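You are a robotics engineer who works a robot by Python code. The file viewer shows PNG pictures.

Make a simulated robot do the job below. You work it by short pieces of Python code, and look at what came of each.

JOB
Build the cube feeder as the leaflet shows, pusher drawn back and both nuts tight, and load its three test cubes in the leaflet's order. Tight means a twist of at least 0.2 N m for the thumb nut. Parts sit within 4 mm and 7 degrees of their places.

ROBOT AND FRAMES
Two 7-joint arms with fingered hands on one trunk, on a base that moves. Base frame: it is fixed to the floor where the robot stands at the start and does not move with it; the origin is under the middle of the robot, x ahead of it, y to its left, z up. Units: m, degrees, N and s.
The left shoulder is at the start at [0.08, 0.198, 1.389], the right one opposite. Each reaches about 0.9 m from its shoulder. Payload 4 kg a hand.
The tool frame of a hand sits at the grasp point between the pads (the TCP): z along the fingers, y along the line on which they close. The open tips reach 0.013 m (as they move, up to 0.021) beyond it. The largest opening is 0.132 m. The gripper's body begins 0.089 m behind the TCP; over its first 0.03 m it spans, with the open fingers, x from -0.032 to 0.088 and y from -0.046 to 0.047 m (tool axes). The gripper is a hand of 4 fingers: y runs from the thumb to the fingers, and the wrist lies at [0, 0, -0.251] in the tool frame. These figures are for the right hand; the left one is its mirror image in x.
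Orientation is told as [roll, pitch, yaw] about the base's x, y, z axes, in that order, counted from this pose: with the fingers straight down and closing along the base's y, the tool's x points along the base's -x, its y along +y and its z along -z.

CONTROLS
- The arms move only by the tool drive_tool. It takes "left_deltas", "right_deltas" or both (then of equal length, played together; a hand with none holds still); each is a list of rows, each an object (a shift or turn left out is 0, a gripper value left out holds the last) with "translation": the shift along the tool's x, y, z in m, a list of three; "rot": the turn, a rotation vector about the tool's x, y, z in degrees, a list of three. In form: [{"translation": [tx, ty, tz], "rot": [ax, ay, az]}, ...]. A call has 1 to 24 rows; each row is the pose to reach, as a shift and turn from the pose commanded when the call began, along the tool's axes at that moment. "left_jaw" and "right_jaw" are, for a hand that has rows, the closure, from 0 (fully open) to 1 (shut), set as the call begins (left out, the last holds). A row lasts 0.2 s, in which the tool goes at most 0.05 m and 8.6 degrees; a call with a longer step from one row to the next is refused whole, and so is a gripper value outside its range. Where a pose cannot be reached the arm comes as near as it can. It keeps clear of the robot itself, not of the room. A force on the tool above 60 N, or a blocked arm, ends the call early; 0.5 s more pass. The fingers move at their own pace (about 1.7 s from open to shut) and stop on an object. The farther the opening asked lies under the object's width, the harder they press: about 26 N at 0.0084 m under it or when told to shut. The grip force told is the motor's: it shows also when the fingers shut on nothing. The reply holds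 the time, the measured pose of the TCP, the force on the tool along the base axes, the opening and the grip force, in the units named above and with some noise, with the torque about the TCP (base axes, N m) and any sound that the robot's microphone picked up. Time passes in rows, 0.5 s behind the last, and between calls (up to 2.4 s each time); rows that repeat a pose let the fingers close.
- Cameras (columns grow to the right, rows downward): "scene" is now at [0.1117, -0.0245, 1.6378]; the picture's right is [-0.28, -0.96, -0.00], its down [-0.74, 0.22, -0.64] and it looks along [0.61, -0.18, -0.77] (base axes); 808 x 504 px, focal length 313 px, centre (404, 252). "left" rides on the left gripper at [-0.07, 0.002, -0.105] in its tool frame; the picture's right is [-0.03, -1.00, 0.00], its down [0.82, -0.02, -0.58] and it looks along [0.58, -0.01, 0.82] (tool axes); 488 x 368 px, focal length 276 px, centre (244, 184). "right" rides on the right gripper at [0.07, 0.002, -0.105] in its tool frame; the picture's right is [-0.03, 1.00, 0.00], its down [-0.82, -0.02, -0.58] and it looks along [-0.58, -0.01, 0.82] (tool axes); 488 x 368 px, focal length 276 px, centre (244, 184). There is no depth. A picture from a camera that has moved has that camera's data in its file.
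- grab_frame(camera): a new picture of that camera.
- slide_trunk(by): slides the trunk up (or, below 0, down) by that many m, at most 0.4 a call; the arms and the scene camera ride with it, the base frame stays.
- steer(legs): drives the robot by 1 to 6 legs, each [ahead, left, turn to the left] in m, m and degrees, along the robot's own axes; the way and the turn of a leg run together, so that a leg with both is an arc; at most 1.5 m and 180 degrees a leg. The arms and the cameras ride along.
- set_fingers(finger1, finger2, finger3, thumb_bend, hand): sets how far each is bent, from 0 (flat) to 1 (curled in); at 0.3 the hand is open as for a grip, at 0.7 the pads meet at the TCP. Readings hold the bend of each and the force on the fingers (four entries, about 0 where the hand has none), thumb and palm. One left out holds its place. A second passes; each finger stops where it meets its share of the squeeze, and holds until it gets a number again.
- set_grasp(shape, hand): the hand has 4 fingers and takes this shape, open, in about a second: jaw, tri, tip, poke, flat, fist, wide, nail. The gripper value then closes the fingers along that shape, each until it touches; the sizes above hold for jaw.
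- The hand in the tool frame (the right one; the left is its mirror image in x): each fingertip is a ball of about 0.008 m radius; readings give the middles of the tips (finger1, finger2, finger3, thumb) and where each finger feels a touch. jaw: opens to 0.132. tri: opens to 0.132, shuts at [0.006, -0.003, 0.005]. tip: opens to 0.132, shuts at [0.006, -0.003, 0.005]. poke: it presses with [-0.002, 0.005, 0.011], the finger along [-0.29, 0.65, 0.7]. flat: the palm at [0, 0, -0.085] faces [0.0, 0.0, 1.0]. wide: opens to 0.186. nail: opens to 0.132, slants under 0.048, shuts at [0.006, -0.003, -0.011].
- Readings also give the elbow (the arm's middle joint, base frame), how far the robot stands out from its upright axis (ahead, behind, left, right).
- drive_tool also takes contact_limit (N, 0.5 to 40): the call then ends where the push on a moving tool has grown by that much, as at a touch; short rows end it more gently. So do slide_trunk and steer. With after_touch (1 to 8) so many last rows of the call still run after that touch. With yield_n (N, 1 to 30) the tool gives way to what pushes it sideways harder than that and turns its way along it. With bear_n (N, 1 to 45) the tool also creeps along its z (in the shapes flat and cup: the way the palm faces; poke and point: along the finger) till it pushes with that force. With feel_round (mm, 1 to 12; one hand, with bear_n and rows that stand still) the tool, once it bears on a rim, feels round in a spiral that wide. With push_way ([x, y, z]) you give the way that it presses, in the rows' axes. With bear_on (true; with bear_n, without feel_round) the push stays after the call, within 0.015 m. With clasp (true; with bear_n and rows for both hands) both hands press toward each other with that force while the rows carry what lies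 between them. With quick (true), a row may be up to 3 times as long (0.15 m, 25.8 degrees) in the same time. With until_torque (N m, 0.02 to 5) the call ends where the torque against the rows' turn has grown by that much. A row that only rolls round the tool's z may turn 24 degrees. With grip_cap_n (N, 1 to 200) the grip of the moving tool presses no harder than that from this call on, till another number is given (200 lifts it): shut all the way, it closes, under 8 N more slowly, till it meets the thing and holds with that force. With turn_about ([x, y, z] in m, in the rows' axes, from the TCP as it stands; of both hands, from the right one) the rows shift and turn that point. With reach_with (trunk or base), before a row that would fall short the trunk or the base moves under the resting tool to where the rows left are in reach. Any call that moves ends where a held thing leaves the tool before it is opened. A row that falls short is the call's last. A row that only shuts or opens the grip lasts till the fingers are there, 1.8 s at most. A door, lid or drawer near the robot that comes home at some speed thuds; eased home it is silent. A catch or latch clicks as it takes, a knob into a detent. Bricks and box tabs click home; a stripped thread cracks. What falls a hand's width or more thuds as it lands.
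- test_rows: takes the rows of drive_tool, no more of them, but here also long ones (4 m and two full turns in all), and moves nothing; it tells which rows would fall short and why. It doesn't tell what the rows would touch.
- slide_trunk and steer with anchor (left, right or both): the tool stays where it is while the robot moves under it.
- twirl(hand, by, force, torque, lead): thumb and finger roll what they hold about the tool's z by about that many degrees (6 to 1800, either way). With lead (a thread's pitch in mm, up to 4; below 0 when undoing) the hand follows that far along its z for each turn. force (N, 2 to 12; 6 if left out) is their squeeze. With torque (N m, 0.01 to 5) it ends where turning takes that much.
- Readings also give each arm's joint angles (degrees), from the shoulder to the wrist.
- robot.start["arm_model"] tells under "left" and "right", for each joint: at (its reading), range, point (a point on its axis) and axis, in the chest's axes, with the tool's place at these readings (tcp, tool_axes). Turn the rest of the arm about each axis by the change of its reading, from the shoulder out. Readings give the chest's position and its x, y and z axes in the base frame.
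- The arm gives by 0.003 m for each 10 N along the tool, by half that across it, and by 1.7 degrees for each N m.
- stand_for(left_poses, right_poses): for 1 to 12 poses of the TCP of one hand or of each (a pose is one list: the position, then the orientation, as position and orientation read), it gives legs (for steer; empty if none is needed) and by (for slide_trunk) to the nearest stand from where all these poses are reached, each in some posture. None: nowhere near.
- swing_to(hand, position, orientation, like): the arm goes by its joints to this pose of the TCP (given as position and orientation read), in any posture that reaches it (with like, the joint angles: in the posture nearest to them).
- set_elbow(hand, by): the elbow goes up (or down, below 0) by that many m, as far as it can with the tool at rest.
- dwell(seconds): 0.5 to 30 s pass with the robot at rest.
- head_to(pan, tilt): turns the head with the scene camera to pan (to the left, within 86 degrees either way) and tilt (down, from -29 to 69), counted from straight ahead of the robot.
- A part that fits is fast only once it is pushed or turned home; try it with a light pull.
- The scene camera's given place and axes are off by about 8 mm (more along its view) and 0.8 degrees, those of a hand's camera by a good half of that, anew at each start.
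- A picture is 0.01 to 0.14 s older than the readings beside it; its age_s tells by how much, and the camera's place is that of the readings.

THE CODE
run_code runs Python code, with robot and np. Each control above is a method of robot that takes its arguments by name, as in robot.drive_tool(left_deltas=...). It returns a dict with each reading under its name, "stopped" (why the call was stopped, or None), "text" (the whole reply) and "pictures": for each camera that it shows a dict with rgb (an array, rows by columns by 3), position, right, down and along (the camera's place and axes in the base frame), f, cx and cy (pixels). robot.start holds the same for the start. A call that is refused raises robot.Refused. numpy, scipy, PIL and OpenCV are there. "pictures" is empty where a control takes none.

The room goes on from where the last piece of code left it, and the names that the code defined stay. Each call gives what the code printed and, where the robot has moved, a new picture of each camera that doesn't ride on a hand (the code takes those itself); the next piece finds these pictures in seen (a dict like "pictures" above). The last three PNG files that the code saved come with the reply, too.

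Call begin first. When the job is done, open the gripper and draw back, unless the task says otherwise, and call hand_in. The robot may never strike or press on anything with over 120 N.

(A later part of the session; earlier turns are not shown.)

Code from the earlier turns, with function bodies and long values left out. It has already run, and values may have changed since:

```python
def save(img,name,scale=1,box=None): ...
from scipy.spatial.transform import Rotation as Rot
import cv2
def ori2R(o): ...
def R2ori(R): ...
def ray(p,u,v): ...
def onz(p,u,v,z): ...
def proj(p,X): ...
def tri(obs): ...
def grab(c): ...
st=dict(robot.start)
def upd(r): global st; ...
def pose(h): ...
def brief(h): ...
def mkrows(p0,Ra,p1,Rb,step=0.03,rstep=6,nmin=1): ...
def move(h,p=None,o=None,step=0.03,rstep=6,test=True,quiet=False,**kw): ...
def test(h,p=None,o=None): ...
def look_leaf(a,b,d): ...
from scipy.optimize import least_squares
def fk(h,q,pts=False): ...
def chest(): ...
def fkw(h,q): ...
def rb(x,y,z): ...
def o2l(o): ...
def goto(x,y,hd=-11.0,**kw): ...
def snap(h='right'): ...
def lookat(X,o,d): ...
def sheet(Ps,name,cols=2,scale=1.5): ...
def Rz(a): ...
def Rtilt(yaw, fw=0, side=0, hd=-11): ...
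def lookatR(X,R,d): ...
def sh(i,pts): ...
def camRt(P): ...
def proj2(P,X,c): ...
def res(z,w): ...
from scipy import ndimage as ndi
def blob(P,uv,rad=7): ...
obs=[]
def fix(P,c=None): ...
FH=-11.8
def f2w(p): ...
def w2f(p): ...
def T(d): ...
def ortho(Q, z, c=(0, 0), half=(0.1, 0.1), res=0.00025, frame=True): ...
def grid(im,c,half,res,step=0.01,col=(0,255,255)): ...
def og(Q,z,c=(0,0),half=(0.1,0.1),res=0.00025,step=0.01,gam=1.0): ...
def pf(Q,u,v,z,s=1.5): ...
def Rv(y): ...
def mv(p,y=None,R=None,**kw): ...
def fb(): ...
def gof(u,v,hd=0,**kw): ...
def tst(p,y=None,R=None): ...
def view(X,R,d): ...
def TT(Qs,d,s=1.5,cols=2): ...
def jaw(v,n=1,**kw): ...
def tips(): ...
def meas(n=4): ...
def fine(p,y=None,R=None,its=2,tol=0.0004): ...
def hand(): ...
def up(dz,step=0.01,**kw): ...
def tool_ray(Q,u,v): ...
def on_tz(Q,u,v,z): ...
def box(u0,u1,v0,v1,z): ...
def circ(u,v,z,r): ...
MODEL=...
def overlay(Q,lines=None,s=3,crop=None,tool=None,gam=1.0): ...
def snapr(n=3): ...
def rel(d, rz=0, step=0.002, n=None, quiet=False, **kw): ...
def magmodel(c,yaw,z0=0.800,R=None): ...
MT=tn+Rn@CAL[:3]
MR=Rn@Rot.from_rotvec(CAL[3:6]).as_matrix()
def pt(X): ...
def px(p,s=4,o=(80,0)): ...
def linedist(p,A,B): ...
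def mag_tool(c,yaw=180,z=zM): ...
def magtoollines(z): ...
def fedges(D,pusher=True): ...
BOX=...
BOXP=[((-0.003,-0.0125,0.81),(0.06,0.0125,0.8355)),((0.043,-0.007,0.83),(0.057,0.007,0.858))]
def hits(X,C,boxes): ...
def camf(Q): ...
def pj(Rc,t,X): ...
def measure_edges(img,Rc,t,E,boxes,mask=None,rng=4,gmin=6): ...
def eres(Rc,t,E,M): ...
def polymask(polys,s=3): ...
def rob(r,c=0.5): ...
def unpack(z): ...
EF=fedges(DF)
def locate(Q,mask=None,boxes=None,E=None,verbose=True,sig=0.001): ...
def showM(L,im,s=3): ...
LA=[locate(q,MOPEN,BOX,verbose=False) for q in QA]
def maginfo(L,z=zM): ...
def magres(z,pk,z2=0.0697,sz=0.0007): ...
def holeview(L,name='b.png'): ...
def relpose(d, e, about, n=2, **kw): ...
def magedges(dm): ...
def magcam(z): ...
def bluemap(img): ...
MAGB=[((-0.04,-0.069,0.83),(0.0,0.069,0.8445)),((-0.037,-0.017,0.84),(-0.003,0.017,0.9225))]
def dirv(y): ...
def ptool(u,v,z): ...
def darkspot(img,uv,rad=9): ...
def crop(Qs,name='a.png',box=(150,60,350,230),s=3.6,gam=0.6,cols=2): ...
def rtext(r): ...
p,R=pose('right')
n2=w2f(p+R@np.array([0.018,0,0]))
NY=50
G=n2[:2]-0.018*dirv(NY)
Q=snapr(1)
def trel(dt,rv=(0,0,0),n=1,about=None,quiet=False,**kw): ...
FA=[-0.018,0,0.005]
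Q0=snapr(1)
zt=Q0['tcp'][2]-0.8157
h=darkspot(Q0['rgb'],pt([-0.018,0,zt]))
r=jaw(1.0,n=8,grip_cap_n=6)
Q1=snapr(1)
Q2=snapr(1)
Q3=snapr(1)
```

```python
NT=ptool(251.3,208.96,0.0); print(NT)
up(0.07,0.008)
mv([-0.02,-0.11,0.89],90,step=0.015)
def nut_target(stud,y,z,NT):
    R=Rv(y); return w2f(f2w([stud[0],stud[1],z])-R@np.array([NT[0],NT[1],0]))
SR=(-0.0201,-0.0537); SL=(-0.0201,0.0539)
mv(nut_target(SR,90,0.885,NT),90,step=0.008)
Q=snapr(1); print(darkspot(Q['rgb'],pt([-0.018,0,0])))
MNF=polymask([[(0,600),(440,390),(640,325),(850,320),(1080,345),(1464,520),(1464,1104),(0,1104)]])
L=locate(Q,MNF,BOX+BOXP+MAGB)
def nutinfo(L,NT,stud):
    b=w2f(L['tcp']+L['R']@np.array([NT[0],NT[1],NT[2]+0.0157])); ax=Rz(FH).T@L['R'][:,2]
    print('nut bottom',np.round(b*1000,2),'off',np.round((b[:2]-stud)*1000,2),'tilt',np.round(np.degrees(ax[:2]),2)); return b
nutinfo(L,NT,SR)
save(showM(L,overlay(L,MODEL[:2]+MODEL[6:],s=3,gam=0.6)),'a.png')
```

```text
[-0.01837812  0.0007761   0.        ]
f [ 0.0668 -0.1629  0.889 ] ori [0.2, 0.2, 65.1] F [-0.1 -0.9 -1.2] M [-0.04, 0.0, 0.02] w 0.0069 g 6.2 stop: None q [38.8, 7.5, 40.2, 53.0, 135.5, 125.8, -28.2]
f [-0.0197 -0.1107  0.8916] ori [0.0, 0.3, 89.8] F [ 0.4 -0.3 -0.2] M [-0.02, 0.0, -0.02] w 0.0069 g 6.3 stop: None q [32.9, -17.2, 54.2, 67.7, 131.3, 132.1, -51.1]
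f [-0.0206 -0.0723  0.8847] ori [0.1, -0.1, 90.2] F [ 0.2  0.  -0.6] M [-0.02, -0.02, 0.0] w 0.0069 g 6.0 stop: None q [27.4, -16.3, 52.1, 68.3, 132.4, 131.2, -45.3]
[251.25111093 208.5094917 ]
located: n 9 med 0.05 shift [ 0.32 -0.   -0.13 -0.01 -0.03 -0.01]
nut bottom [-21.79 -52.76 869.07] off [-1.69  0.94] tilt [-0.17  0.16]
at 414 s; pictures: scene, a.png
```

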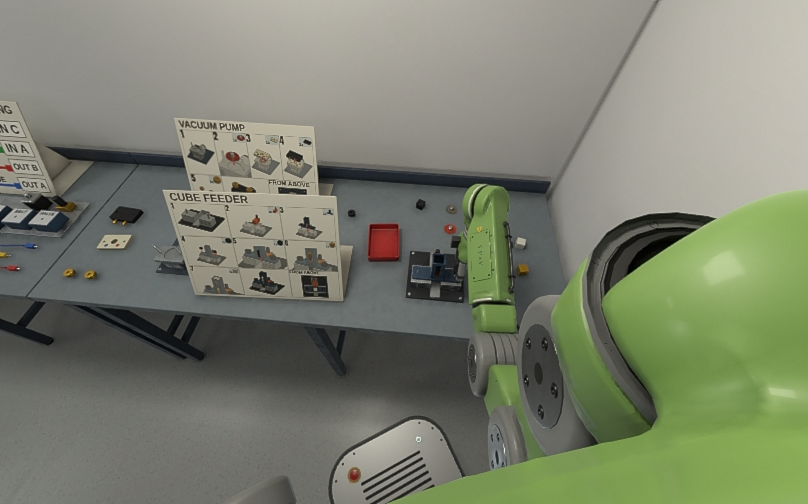

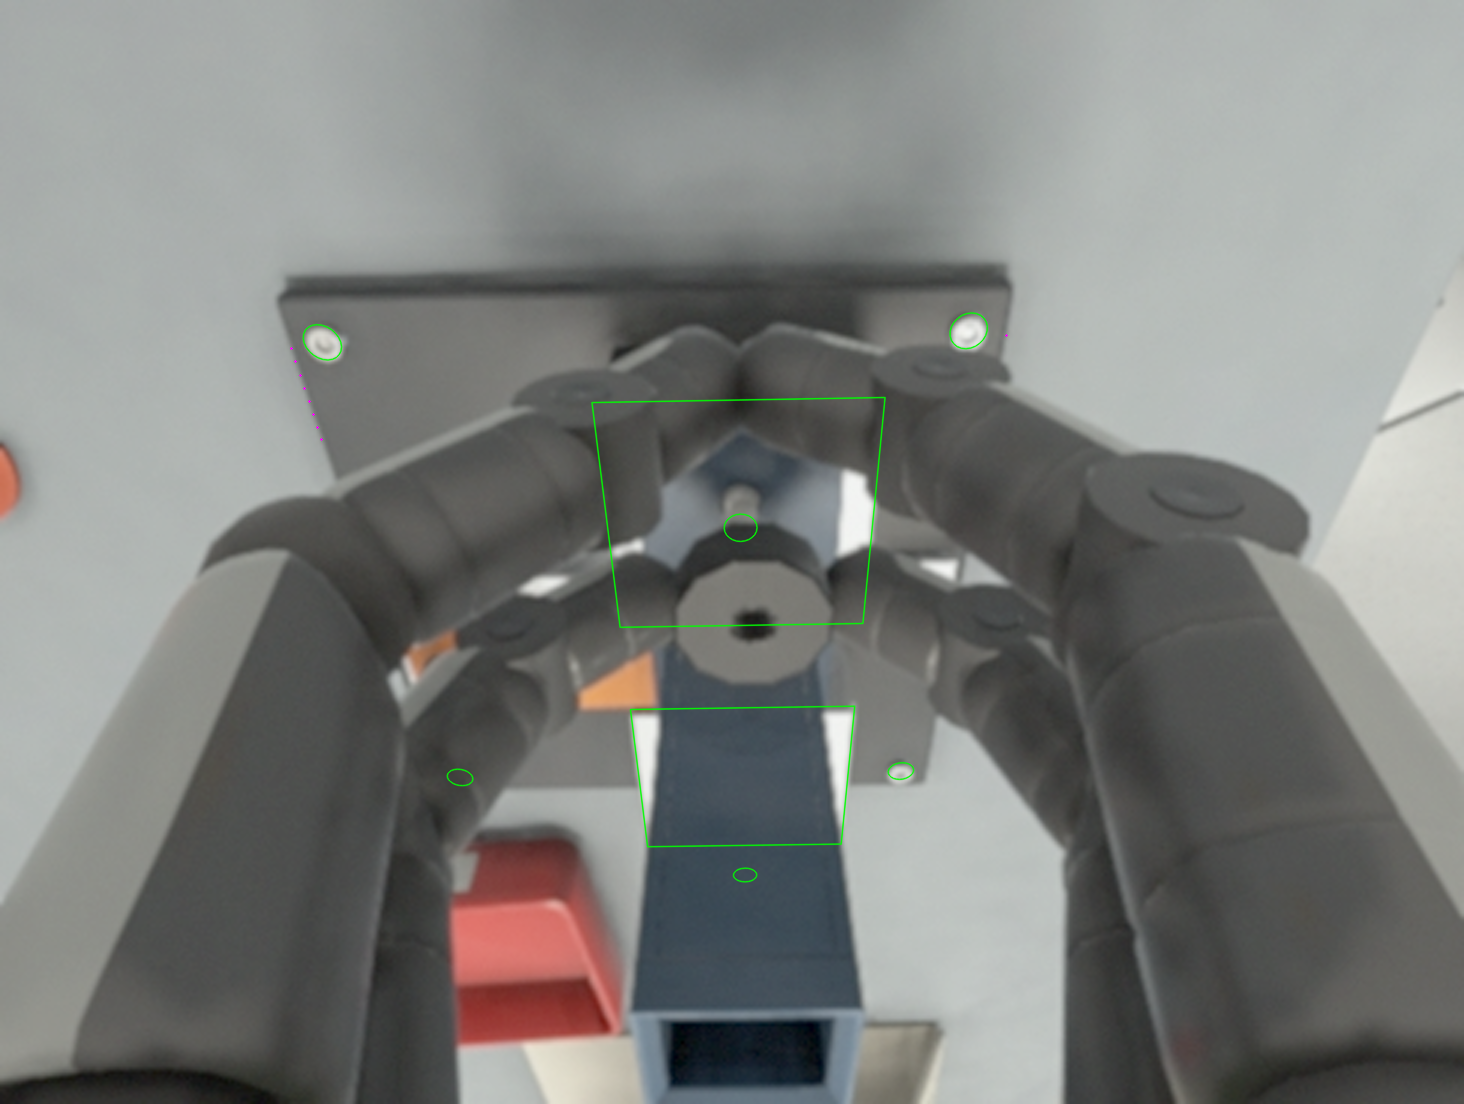

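```python
def blob2(img,uv,rad):
    g=img.astype(float).mean(2); u,v=int(uv[0]),int(uv[1])
    if not(rad<u<487-rad and rad<v<367-rad): return None
    sub=g[v-rad:v+rad+1,u-rad:u+rad+1]; z=8; big=cv2.resize(sub,None,fx=z,fy=z,interpolation=cv2.INTER_CUBIC)
    c=rad//2; lo=np.percentile(sub,25); hi=np.percentile(sub[rad-c:rad+c+1,rad-c:rad+c+1],85)
    if hi-lo<30: return None
    for fr in (0.45,0.6):
        lab,n=ndi.label(big>lo+fr*(hi-lo)); cc=lab[(rad-c)*z:(rad+c+1)*z,(rad-c)*z:(rad+c+1)*z]
        if not (cc>0).any(): return None
        m=ndi.binary_fill_holes(lab==np.bincount(cc[cc>0]).argmax())
        if not(m[0].any() or m[-1].any() or m[:,0].any() or m[:,-1].any()):
            yy,xx=np.nonzero(m); return np.array([u-rad+(xx.mean()+.5)/z,v-rad+(yy.mean()+.5)/z])
    return None
SCF=[]
for j in range(4):
    X,e=tri([(LA[i],*b) for i,jj,b in obs if jj==j]); SCF.append(w2f(X)); print(np.round(w2f(X)*1000,2),np.abs(e).max())
def locate(Q,mask=None,boxes=None,E=None,verbose=True,sig=0.001,screws=(0,1,2,3),smask=None):
    E=EF if E is None else E; boxes=BOX+BOXP+MAGB if boxes is None else boxes
    R_,t_=camf(Q); d=np.zeros(6); smask=mask if smask is None else smask
    ap=lambda d:(Rot.from_rotvec(d[3:]).as_matrix()@R_,t_+d[:3])
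    for it in range(3):
        M=measure_edges(Q['rgb'],*ap(d),E,boxes,mask,rng=5 if it==0 else 2.5); Rc,t=ap(d); B=[]
        for j in screws:
            p=pj(Rc,t,SCF[j]); dep=((SCF[j]-t)@Rc)[2]
            if dep<0.03 or not(0<p[0]<487 and 0<p[1]<367) or hits(SCF[j],t,boxes) or (smask is not None and smask[int(p[1]),int(p[0])]): continue
            b=blob2(Q['rgb'],p,int(round(276*0.004/dep*1.3+2)))
            if b is not None and np.linalg.norm(b-p)<4: B.append((j,b))
        f=lambda d:np.r_[rob(eres(*ap(d),E,M),1.5 if it==0 else 0.5)/0.6,np.ravel([rob(pj(*ap(d),SCF[j])-b,1.5 if it==0 else 0.7)/0.2 for j,b in B]),d/[sig,sig,sig,0.003,0.003,0.003]]
        s=least_squares(f,d,x_scale=0.001); d=s.x
    Rc,t=ap(d)
    if verbose: print('located: n',len(M),'screws',[(j,np.round(pj(Rc,t,SCF[j])-b,1).tolist()) for j,b in B],'shift',np.round(d*[1000,1000,1000,57.3,57.3,57.3],2))
    L=dict(Q); L['position']=f2w(t); L['right'],L['down'],L['along']=(Rz(FH)@Rc).T
    Rt=Rc@MR.T; L['R']=Rz(FH)@Rt; L['tcp']=f2w(t-Rt@MT); L['M']=M
    return L
MNF=polymask([[(0,720),(200,540),(510,385),(690,315),(790,315),(1015,355),(1320,490),(1464,720),(1464,1104),(1060,1104),(1060,850),(925,700),(830,630),(840,545),(870,480),(740,425),(660,480),(640,545),(680,630),(570,730),(460,850),(460,1104),(0,1104)]])
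L=locate(Q,MNF); nutinfo(L,NT,SR)
def studview(L,stud,name='a.png',crop=(205,140,295,240),s=9):
    ln=[circ(*stud,0.8585,0.003),circ(*stud,0.8445,0.003)]
    save(np.hstack([overlay(L,ln,s=s,gam=0.5,crop=crop),overlay(L,[],s=s,gam=0.5,crop=crop)]),name,0.9)
studview(L,SR)
```

```text
[-70.36 -72.47 809.64] 0.6
[-70.41  72.33 809.53] 0.6
[ 70.57 -72.6  809.1 ] 0.8
[ 70.68  72.41 809.17] 0.8
located: n 44 screws [(0, [-0.2, 0.2]), (2, [0.1, -0.1])] shift [ 0.5  -0.6  -0.31 -0.23 -0.03  0.01]
nut bottom [-21.63 -53.82 868.56] off [-1.53 -0.12] tilt [-0.17 -0.06]
at 414 s; pictures: a.png
```

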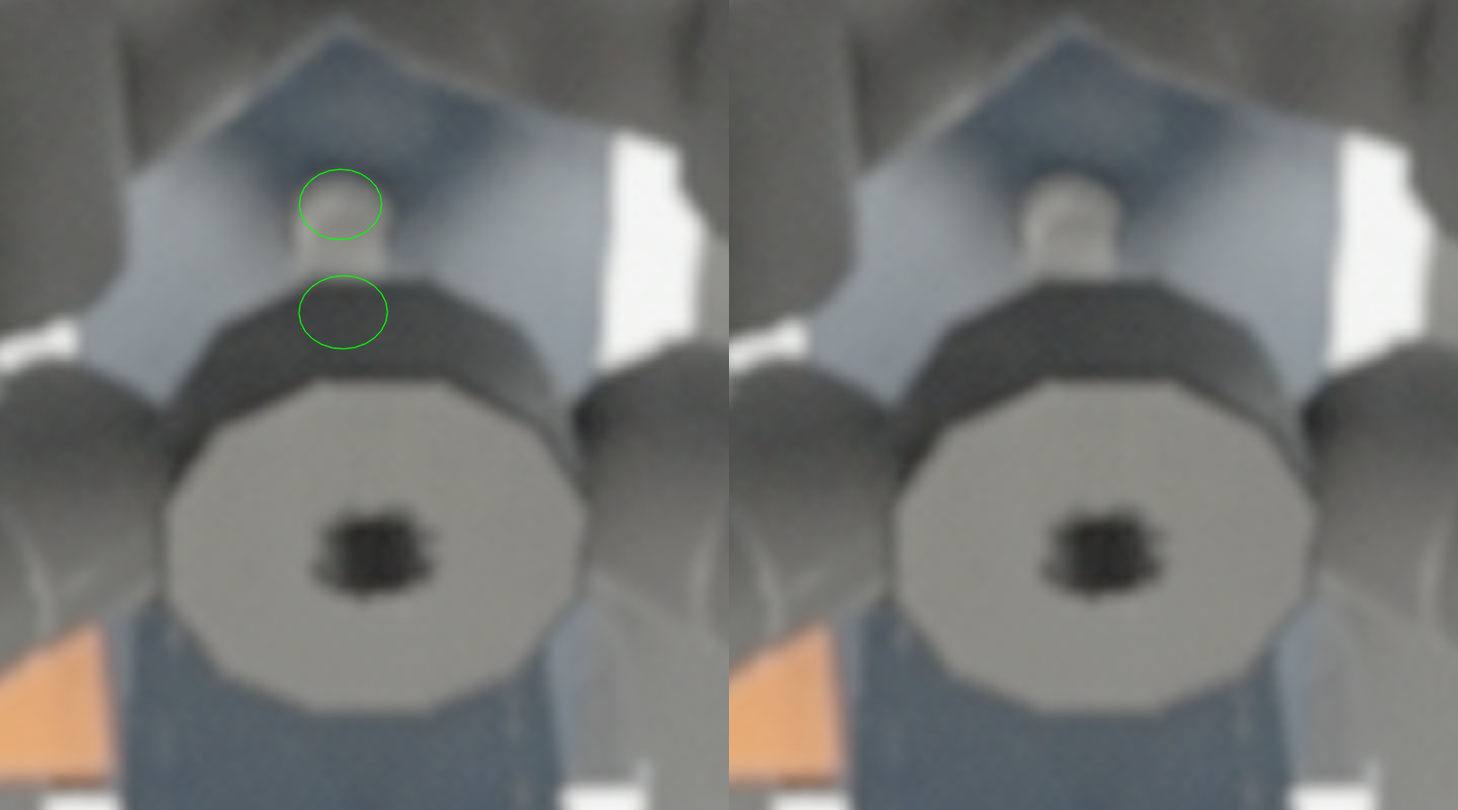

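```python
def nutnow(Q,pair=-0.018,zt=0.0):
    h=darkspot(Q['rgb'],pt([pair,0,zt])); return ptool(*h,zt)
def servo(stud,dz,mask,pair=-0.018,zt=0.0,tol=0.0003,its=3):
    for i in range(its):
        Q=snapr(1); L=locate(Q,mask); N=nutnow(Q,pair,zt); b=nutinfo(L,N,stud)
        e=np.array(stud)-b[:2]
        if i>0 and np.linalg.norm(e)<tol or i==its-1: break
        rel([e[0],e[1],dz if i==0 else -0.0004],step=0.002,quiet=True)
    fb(); return L,b
L,b=servo(SR,-0.006,MNF,its=4)
studview(L,SR)
```

```text
located: n 44 screws [(0, [-0.2, 0.2]), (2, [0.1, -0.1])] shift [ 0.51 -0.56 -0.29 -0.23 -0.02  0.  ]
nut bottom [-21.56 -54.15 868.59] off [-1.46 -0.45] tilt [-0.18 -0.06]
located: n 45 screws [(0, [-0.2, 0.3]), (2, [0.0, -0.2])] shift [-1.09  0.93 -0.09 -0.12  0.15 -0.04]
nut bottom [-19.17 -53.42 862.35] off [0.93 0.28] tilt [-0.25 -0.09]
located: n 45 screws [(0, [-0.1, 0.5]), (2, [0.0, -0.2])] shift [ 0.91  1.28  0.46 -0.21 -0.03 -0.27]
nut bottom [-20.09 -53.36 861.07] off [0.01 0.34] tilt [-0.1  -0.04]
located: n 45 screws [(0, [-0.1, 0.5]), (2, [0.0, -0.2])] shift [ 0.91  1.3   0.44 -0.21 -0.03 -0.26]
nut bottom [-20.09 -53.34 861.06] off [0.01 0.36] tilt [-0.09 -0.04]
f [-0.018  -0.0717  0.8774] ori [0.2, -0.2, 90.2] F [-0.1 -0.9  0.4] M [-0.02, 0.05, -0.03] w 0.0069 g 6.3 stop: None q [27.4, -15.6, 50.7, 68.0, 133.4, 129.6, -44.3]
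at 422 s; pictures: scene, a.png
```

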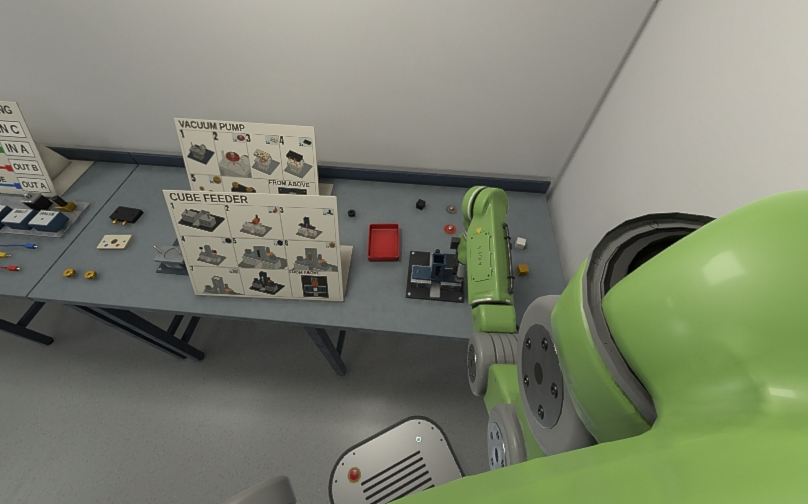

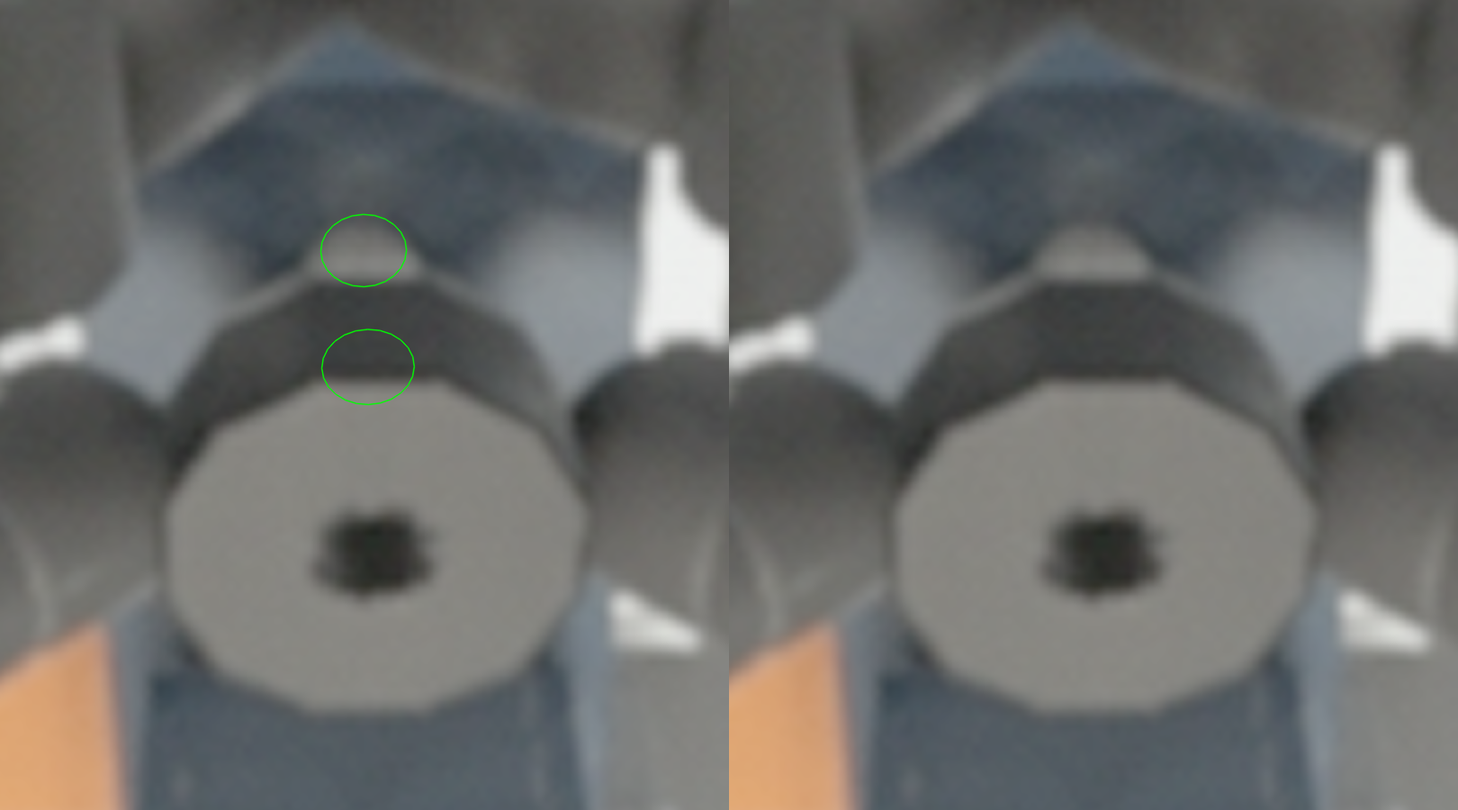

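```python
r=rel([0,0,-0.012],step=0.0006,contact_limit=2.5); hand()
Q=snapr(3); L=locate(Q,MNF); N=nutnow(Q); print(N); b=nutinfo(L,N,SR); fb()
studview(L,SR)
```

```text
f [-0.0193 -0.0727  0.8671] ori [0.2, -0.1, 90.2] F [ 1.3  1.1 -0.4] M [-0.03, 0.0, -0.01] w 0.0068 g 6.2 stop: stopped in row 18 (right hand): the force on the tool changed by as much as was asked; the commanded pose now lies on the row's line, as far along as the tool got q [27.5, -15.2, 48.9, 68.0, 134.8, 127.5, -42.9]
w 0.0068 g 6.2 ff [0.1, 5.9, 6.6, 0.1, 0.1, 0.0] tips [[18.7, 5.8, 3.9], [-17.6, 19.4, 5.3], [-17.6, -18.0, 4.9], [18.5, -5.9, 4.5]] touch [None, [-0.0178, 0.0127, 0.005], [-0.019, -0.0127, 0.0048], None]
located: n 49 screws [(2, [0.2, 0.0])] shift [ 0.45 -0.59  0.19 -0.25 -0.1   0.05]
[-1.81385473e-02  8.12234487e-06  0.00000000e+00]
nut bottom [-20.12 -54.24 851.44] off [-0.02 -0.54] tilt [-0.21 -0.07]
f [-0.0193 -0.0727  0.8671] ori [0.2, -0.1, 90.2] F [ 0.7  0.3 -0.4] M [-0.003, -0.013, -0.037] w 0.0068 g 6.1 stop: None q [27.5, -15.2, 48.9, 68.1, 134.8, 127.5, -42.9]
at 430 s; pictures: scene, a.png
```

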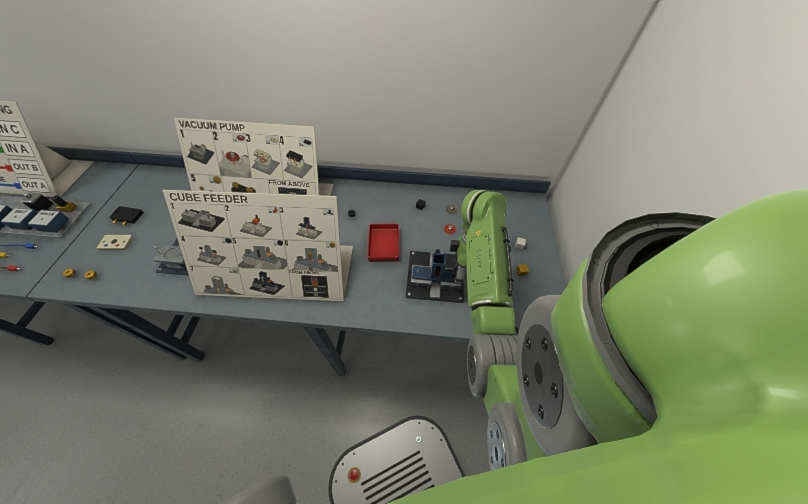

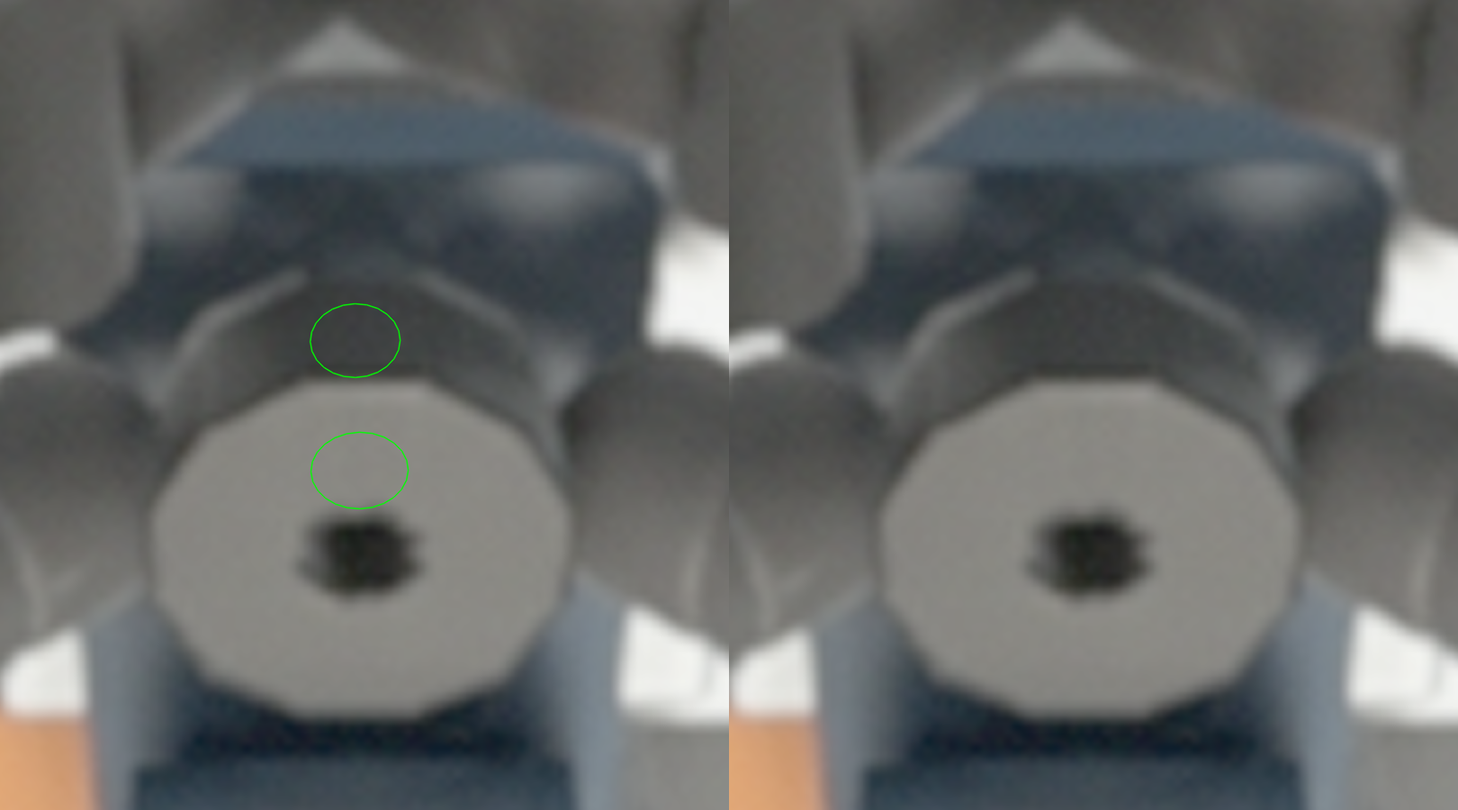

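```python
r=rel([0,0,-0.004],step=0.0004,contact_limit=4); hand()
Q=snapr(4); L=locate(Q,MNF); N=nutnow(Q); print(N); b=nutinfo(L,N,SR); fb()
studview(L,SR)
```

```text
f [-0.0182 -0.0726  0.8659] ori [0.1, -0.2, 90.2] F [0.5 1.  1.5] M [0.03, -0.02, -0.02] w 0.0069 g 6.1 stop: stopped in row 10 (right hand): the force on the tool changed by as much as was asked; the commanded pose now lies on the row's line, as far along as the tool got q [27.6, -14.9, 48.7, 67.9, 135.1, 127.2, -42.9]
w 0.0069 g 6.1 ff [0.0, 6.3, 6.9, 0.1, 0.0, 0.0] tips [[18.7, 5.8, 3.9], [-17.6, 19.4, 5.3], [-18.1, -17.3, 4.9], [18.5, -5.9, 4.5]] touch [None, [-0.0175, 0.0137, 0.0058], [-0.0186, -0.0118, 0.0052], None]
located: n 48 screws [(2, [0.2, 0.1])] shift [-0.02  0.91 -0.91 -0.29 -0.    0.11]
[-0.01915107  0.00024396  0.        ]
nut bottom [-20.06 -53.47 850.56] off [0.04 0.23] tilt [-0.19  0.  ]
f [-0.0183 -0.0726  0.8659] ori [0.1, -0.2, 90.2] F [0.7 2.  2.2] M [0.06, -0.015, -0.03] w 0.0069 g 5.8 stop: None q [27.6, -15.0, 48.7, 68.0, 135.0, 127.3, -42.9]
at 436 s; pictures: scene, a.png
```

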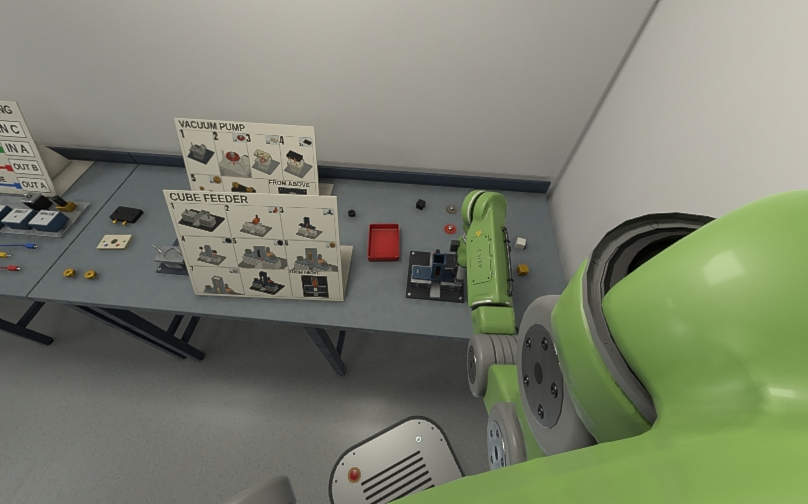

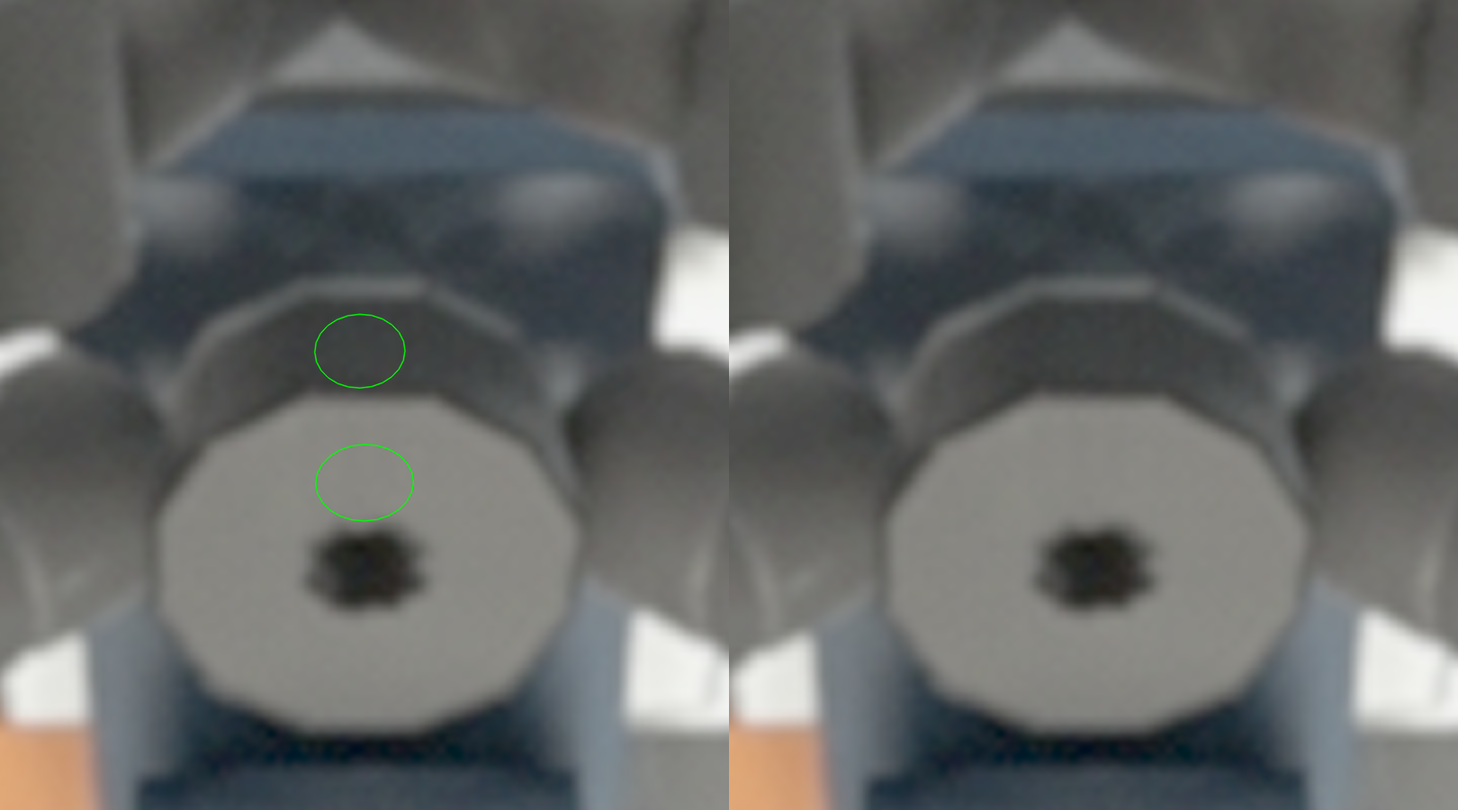

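```python
def nutz(L,stud,z0):
    h=darkspot(L['rgb'],proj(L,f2w([*stud,z0])),rad=7); o,d=ray(L,*h); o=w2f(o); d=Rz(FH).T@d
    t=((np.array(stud)-o[:2])@d[:2])/(d[:2]@d[:2]); X=o+t*d
    return X[2],float(np.cross(np.r_[d[:2]/np.linalg.norm(d[:2]),0],np.r_[X[:2]-stud,0])[2])
print(nutz(L,SR,0.867))
rel([0.0001,0.0005,0.0003],n=1)
AX=[-0.0183,0.0005,0.005]
r=trel([0,0,0.0001],[0,0,28],n=6,about=AX,until_torque=0.12); hand()
Q=snapr(3); fb(); L=locate(Q,MNF); print(nutz(L,SR,0.867))
save(showM(L,overlay(L,MODEL[:2]+MODEL[6:],s=3,gam=0.6)),'a.png')
```

```text
(np.float64(0.8665107397661991), -9.826762410985618e-05)
f [-0.0181 -0.0721  0.8659] ori [0.2, -0.2, 90.2] F [-1.5 -0.   0.9] M [0.05, 0.0, 0.0] w 0.0069 g 5.8 stop: None q [27.5, -14.9, 48.6, 67.9, 135.0, 127.3, -42.8]
f [-0.0273 -0.0708  0.866 ] ori [-0.2, -0.3, 62.2] F [-2.9 -0.4  1.5] M [0.02, -0.02, 0.1] w 0.007 g 6.3 stop: None q [27.2, -15.2, 45.2, 73.0, 134.1, 128.7, -15.4]
w 0.007 g 6.3 ff [0.0, 7.8, 5.4, 0.0, 0.1, 0.1] tips [[18.7, 5.8, 3.9], [-17.8, 19.9, 4.8], [-18.1, -17.3, 4.9], [18.5, -5.9, 4.5]] touch [None, [-0.0188, 0.0148, 0.0049], [-0.0179, -0.0111, 0.0048], None]
f [-0.0272 -0.071   0.8661] ori [-0.1, -0.3, 62.3] F [-2.4  0.3  2.7] M [0.05, 0.0, 0.05] w 0.007 g 6.1 stop: None q [27.2, -15.3, 45.2, 73.0, 134.1, 128.7, -15.5]
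located: n 25 screws [(0, [-0.2, 0.1])] shift [ 0.5  -0.65  0.17 -0.1   0.08 -0.06]
(np.float64(0.8668701911434837), 0.0003176238745995737)
at 442 s; pictures: scene, a.png
```

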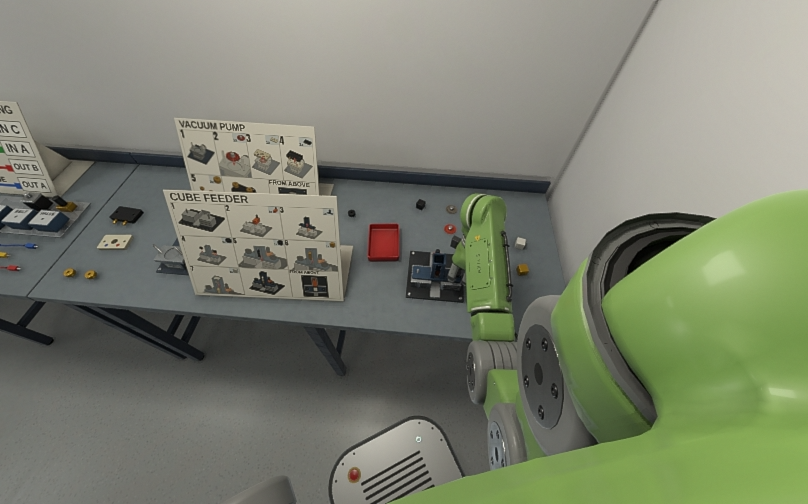

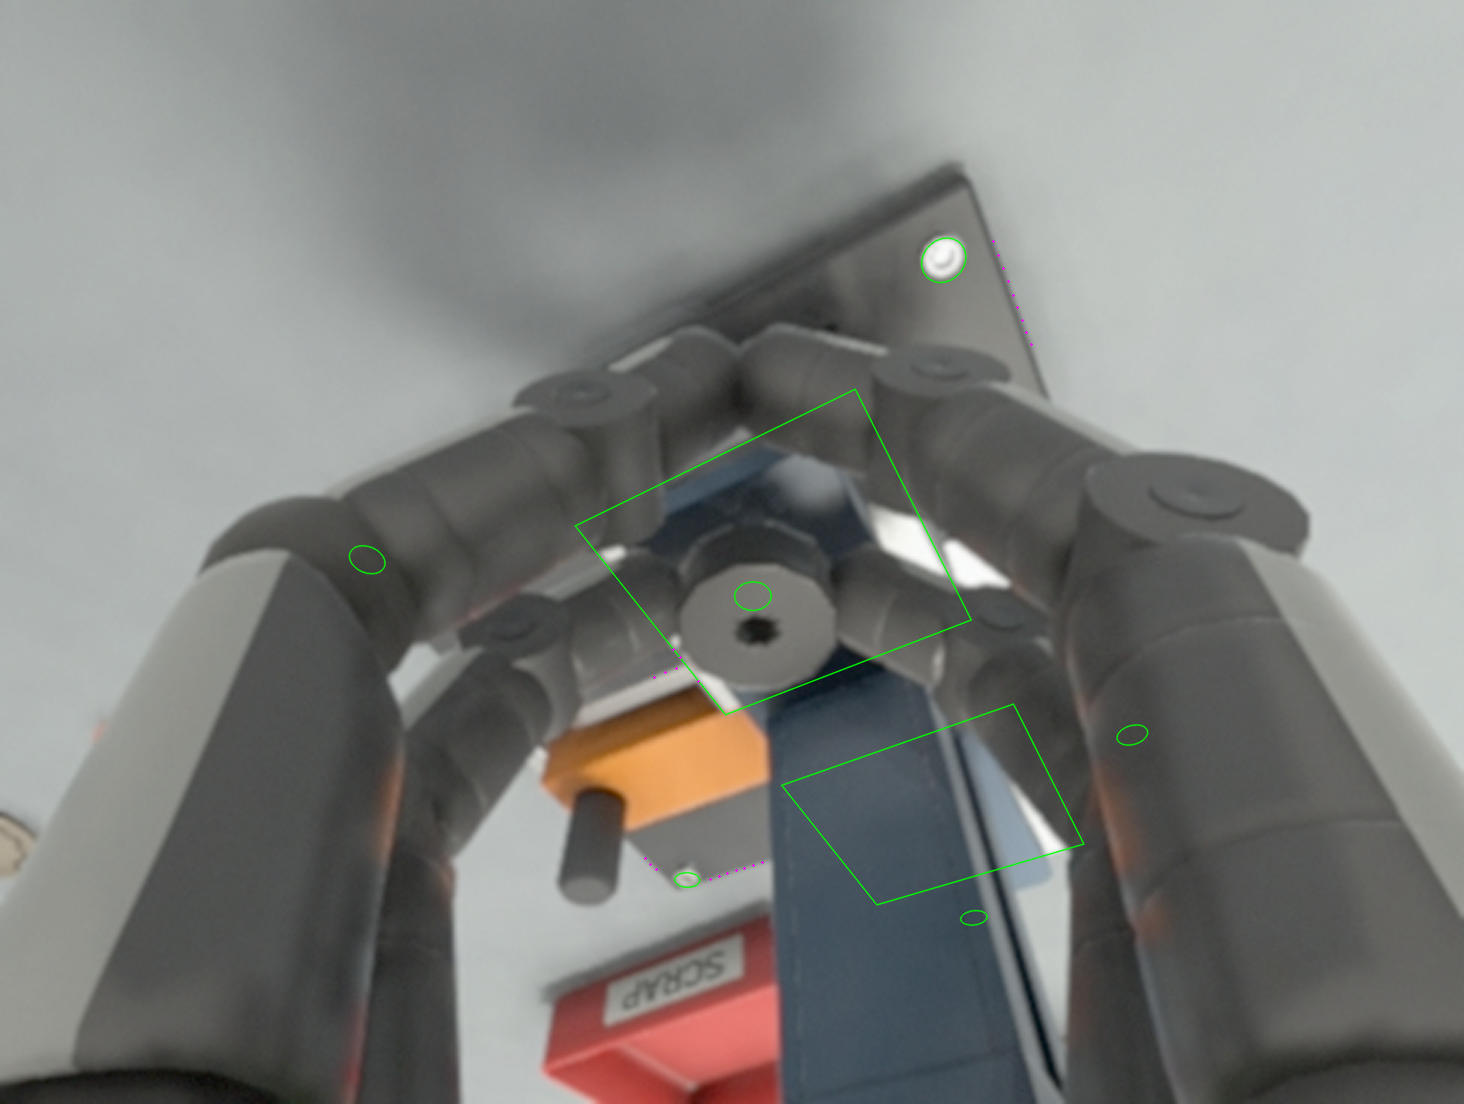

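```python
def yawf(): return st['right_orientation'][2]-FH
def mnut(ax):
    p,R=pose('right'); r=-(R@np.array(ax)); F=np.array(st['right_contact_force']); return st['right_moment'][2]+np.cross(r,F)[2]
def ff(): return np.array(st['right_finger forces'])[[0,1,2,4]]
import time; t0=time.time()
jaw(0.74); print('open',st['right_width'],ff(),st['clock'])
Q=snapr(1); print('nut in tool',nutnow(Q))
trel([0,0,0],[0,0,-60],n=8,about=AX); print(ff())
Qo=snapr(1); print('nut in tool',nutnow(Qo))
jaw(1.0,n=1,grip_cap_n=8); print('shut',st['right_width'],ff(),st['clock'])
jaw(1.0,n=1); print('shut',st['right_width'],ff(),st['clock']); fb()
Qc=snapr(1)
r=trel([0,0,0.0002],[0,0,64],n=9,about=AX,until_torque=0.15); hand(); print(mnut(AX))
Q=snapr(1); print('nut in tool',nutnow(Q)); print(time.time()-t0)
sheet([Qo,Qc,Q],'a.png')
```

```text
open 0.0347 [0.1 0.1 0.  0. ] 445.9
nut in tool [-0.01912369  0.00170417  0.        ]
f [-0.0092 -0.0687  0.8654] ori [0.0, 0.0, 122.3] F [ 0.1 -0.1  0.7] M [0.03, 0.02, -0.02] w 0.0347 g 0.0 stop: None q [27.0, -14.2, 51.1, 63.5, 136.2, 124.9, -73.0]
[0. 0. 0. 0.]
nut in tool [-0.02007227 -0.00035212  0.        ]
shut 0.0087 [0.  6.1 6.3 0. ] 454.0
shut 0.0087 [0.  6.1 6.3 0. ] 454.3
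f [-0.0092 -0.0688  0.8651] ori [-0.1, 0.1, 122.0] F [ 0.2  1.  -1.2] M [0.0, 0.02, 0.0] w 0.0087 g 7.6 stop: None q [27.0, -14.2, 51.0, 63.6, 136.3, 124.8, -72.7]
f [-0.0295 -0.0691  0.8644] ori [-0.1, -0.2, 58.2] F [-2.  -1.7 -1.1] M [0.0, 0.0, 0.07] w 0.0088 g 7.8 stop: None q [27.1, -15.0, 43.9, 74.2, 133.7, 129.2, -11.6]
w 0.0088 g 7.8 ff [0.0, 7.6, 6.0, 0.0, 0.1, 0.0] tips [[18.0, 5.2, 4.3], [-18.9, 18.9, 4.4], [-18.3, -17.4, 3.8], [18.0, -6.1, 3.9]] touch [None, [-0.0188, 0.014, 0.005], [-0.0182, -0.0106, 0.0037], None]
0.054670600346611295
nut in tool [-0.02046573  0.00086357  0.        ]
14.33899974822998
at 458 s; pictures: scene, a.png
```

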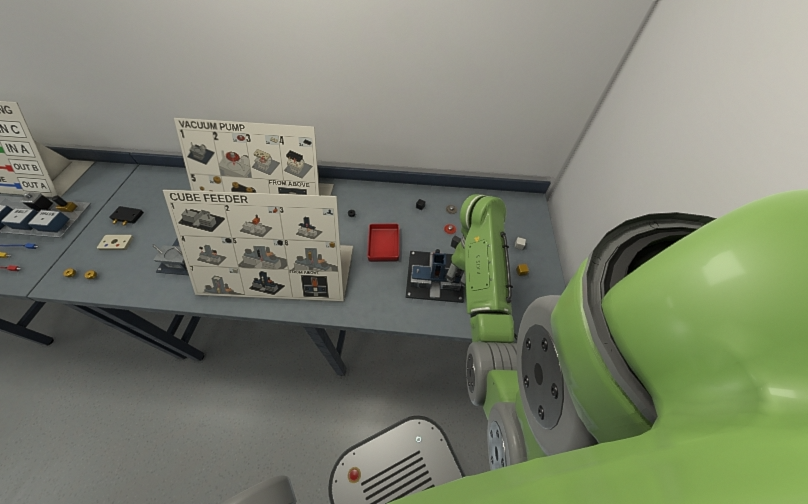

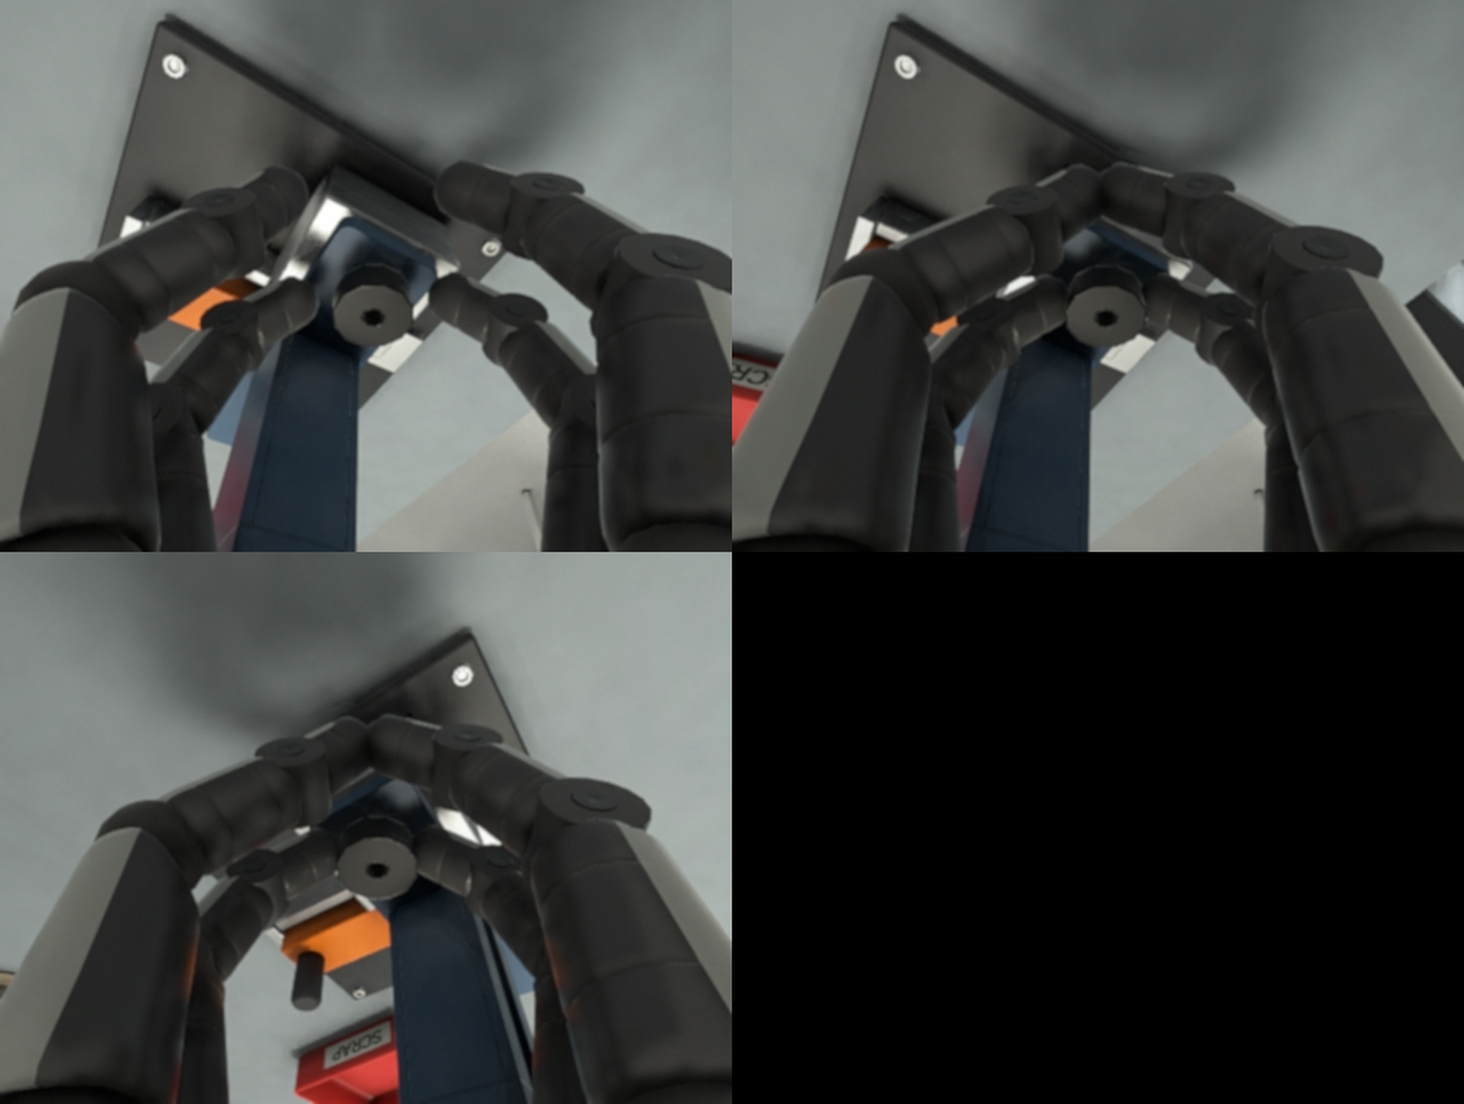

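```python
MHALF=polymask([[(0,340),(50,265),(185,185),(275,160),(315,175),(300,225),(280,270),(325,275),(320,320),(215,440),(215,552),(0,552)],[(732,260),(640,225),(580,168),(460,155),(428,185),(470,235),(510,270),(425,275),(430,320),(540,420),(540,552),(732,552)],[(325,310),(340,262),(405,258),(420,320),(395,352),(345,352)]],s=1.5)
LOG=[]; state=dict(ang=92.0,z=0.8667)
def recentre(stud,ax,mask,z0,ztool=0.0,gain=1.0):
    Q=snap(); Q=fix(Q); L=locate(Q,mask,verbose=False)
    z,lat=nutz(L,stud,z0)
    a=w2f(L['tcp']+L['R']@np.array([ax[0],ax[1],ztool]))
    e=np.array([stud[0],stud[1],z])-a
    return L,z,lat,e
def cycle(stud,ax,mask,ang=64,cap=8,tq=0.15,pitch=0.001,ztool=0.0,zmin=0.8597,yhi=122):
    jaw(0.74)
    trel([0,0,0],[0,0,-(yhi-yawf())],n=8,about=ax,quiet=True)
    fo=ff().max()
    L,z,lat,e=recentre(stud,ax,mask,state['z'],ztool)
    if abs(z-state['z'])>0.003 or np.abs(e).max()>0.004 or fo>0.8:
        print('odd',z,e,fo); state['L']=L; return False
    state['z']=z; state['L']=L
    e[2]=max(e[2],zmin-(z-e[2]))
    if np.abs(e).max()>0.0004: rel(e*0.8,n=1,quiet=True)
    jaw(1.0,n=1,grip_cap_n=cap); f0=ff(); y0=yawf(); F0=st['right_contact_force']
    r=trel([0,0,pitch*ang/360],[0,0,ang],n=int(np.ceil(ang/7.5)),about=ax,until_torque=tq,quiet=True)
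    d=y0-yawf(); LOG.append((state['ang'],z))
    print('ang %.0f z %.2f lat %.1f e %s | f0 %s F0 %s -> turned %.0f F %s Mn %.3f ff %s %s'%(state['ang'],z*1000,lat*1000,np.round(e*1000,1),f0,F0,d,st['right_contact_force'],mnut(ax),ff(),r['stopped'] or ''))
    state['ang']+=d
    return not r['stopped']
for i in range(6):
    if not cycle(SR,AX,MHALF): break
L=state['L']; save(showM(L,overlay(L,MODEL[:2]+MODEL[6:],s=3,gam=0.6)),'a.png',0.8)
```

```text
ang 92 z 867.47 lat -1.1 e [-0.2 -0.3  1.9] | f0 [0.1 6.6 6.  0. ] F0 [-1.2, 0.0, -0.9] -> turned 64 F [-1.3, -0.3, -2.3] Mn 0.026 ff [0.1 7.3 5.8 0.1] 
ang 156 z 866.84 lat -0.9 e [0.1 0.7 0.1] | f0 [0.  6.9 6.4 0. ] F0 [0.4, 0.8, -0.5] -> turned 64 F [-3.2, -0.1, 0.0] Mn 0.028 ff [0.  8.  6.2 0. ] 
ang 220 z 867.48 lat -0.8 e [-0.6  0.   0.5] | f0 [0.1 6.6 6.3 0. ] F0 [-1.0, -0.6, -1.1] -> turned 64 F [-1.9, 0.6, -0.9] Mn 0.037 ff [0.  7.8 5.7 0.1] 
ang 284 z 866.06 lat -0.3 e [ 0.4  0.2 -0.7] | f0 [0.1 6.5 6.2 0. ] F0 [0.7, 0.5, -0.8] -> turned 64 F [-1.7, -0.1, -1.7] Mn -0.002 ff [0.1 6.5 6.4 0. ] 
ang 348 z 866.66 lat -1.0 e [-0.6 -0.1  0.4] | f0 [0.  6.9 6.9 0. ] F0 [0.9, -0.9, -1.3] -> turned 64 F [-3.4, -0.3, -0.8] Mn 0.037 ff [0.  8.  6.4 0.1] 
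ang 412 z 866.81 lat -1.0 e [ 0.3 -1.   0.8] | f0 [0.  7.2 6.4 0. ] F0 [-0.8, -0.6, 0.7] -> turned 64 F [-2.3, 2.4, 0.6] Mn 0.029 ff [0.  9.1 5.6 0. ]
at 522 s; pictures: scene, a.png
```

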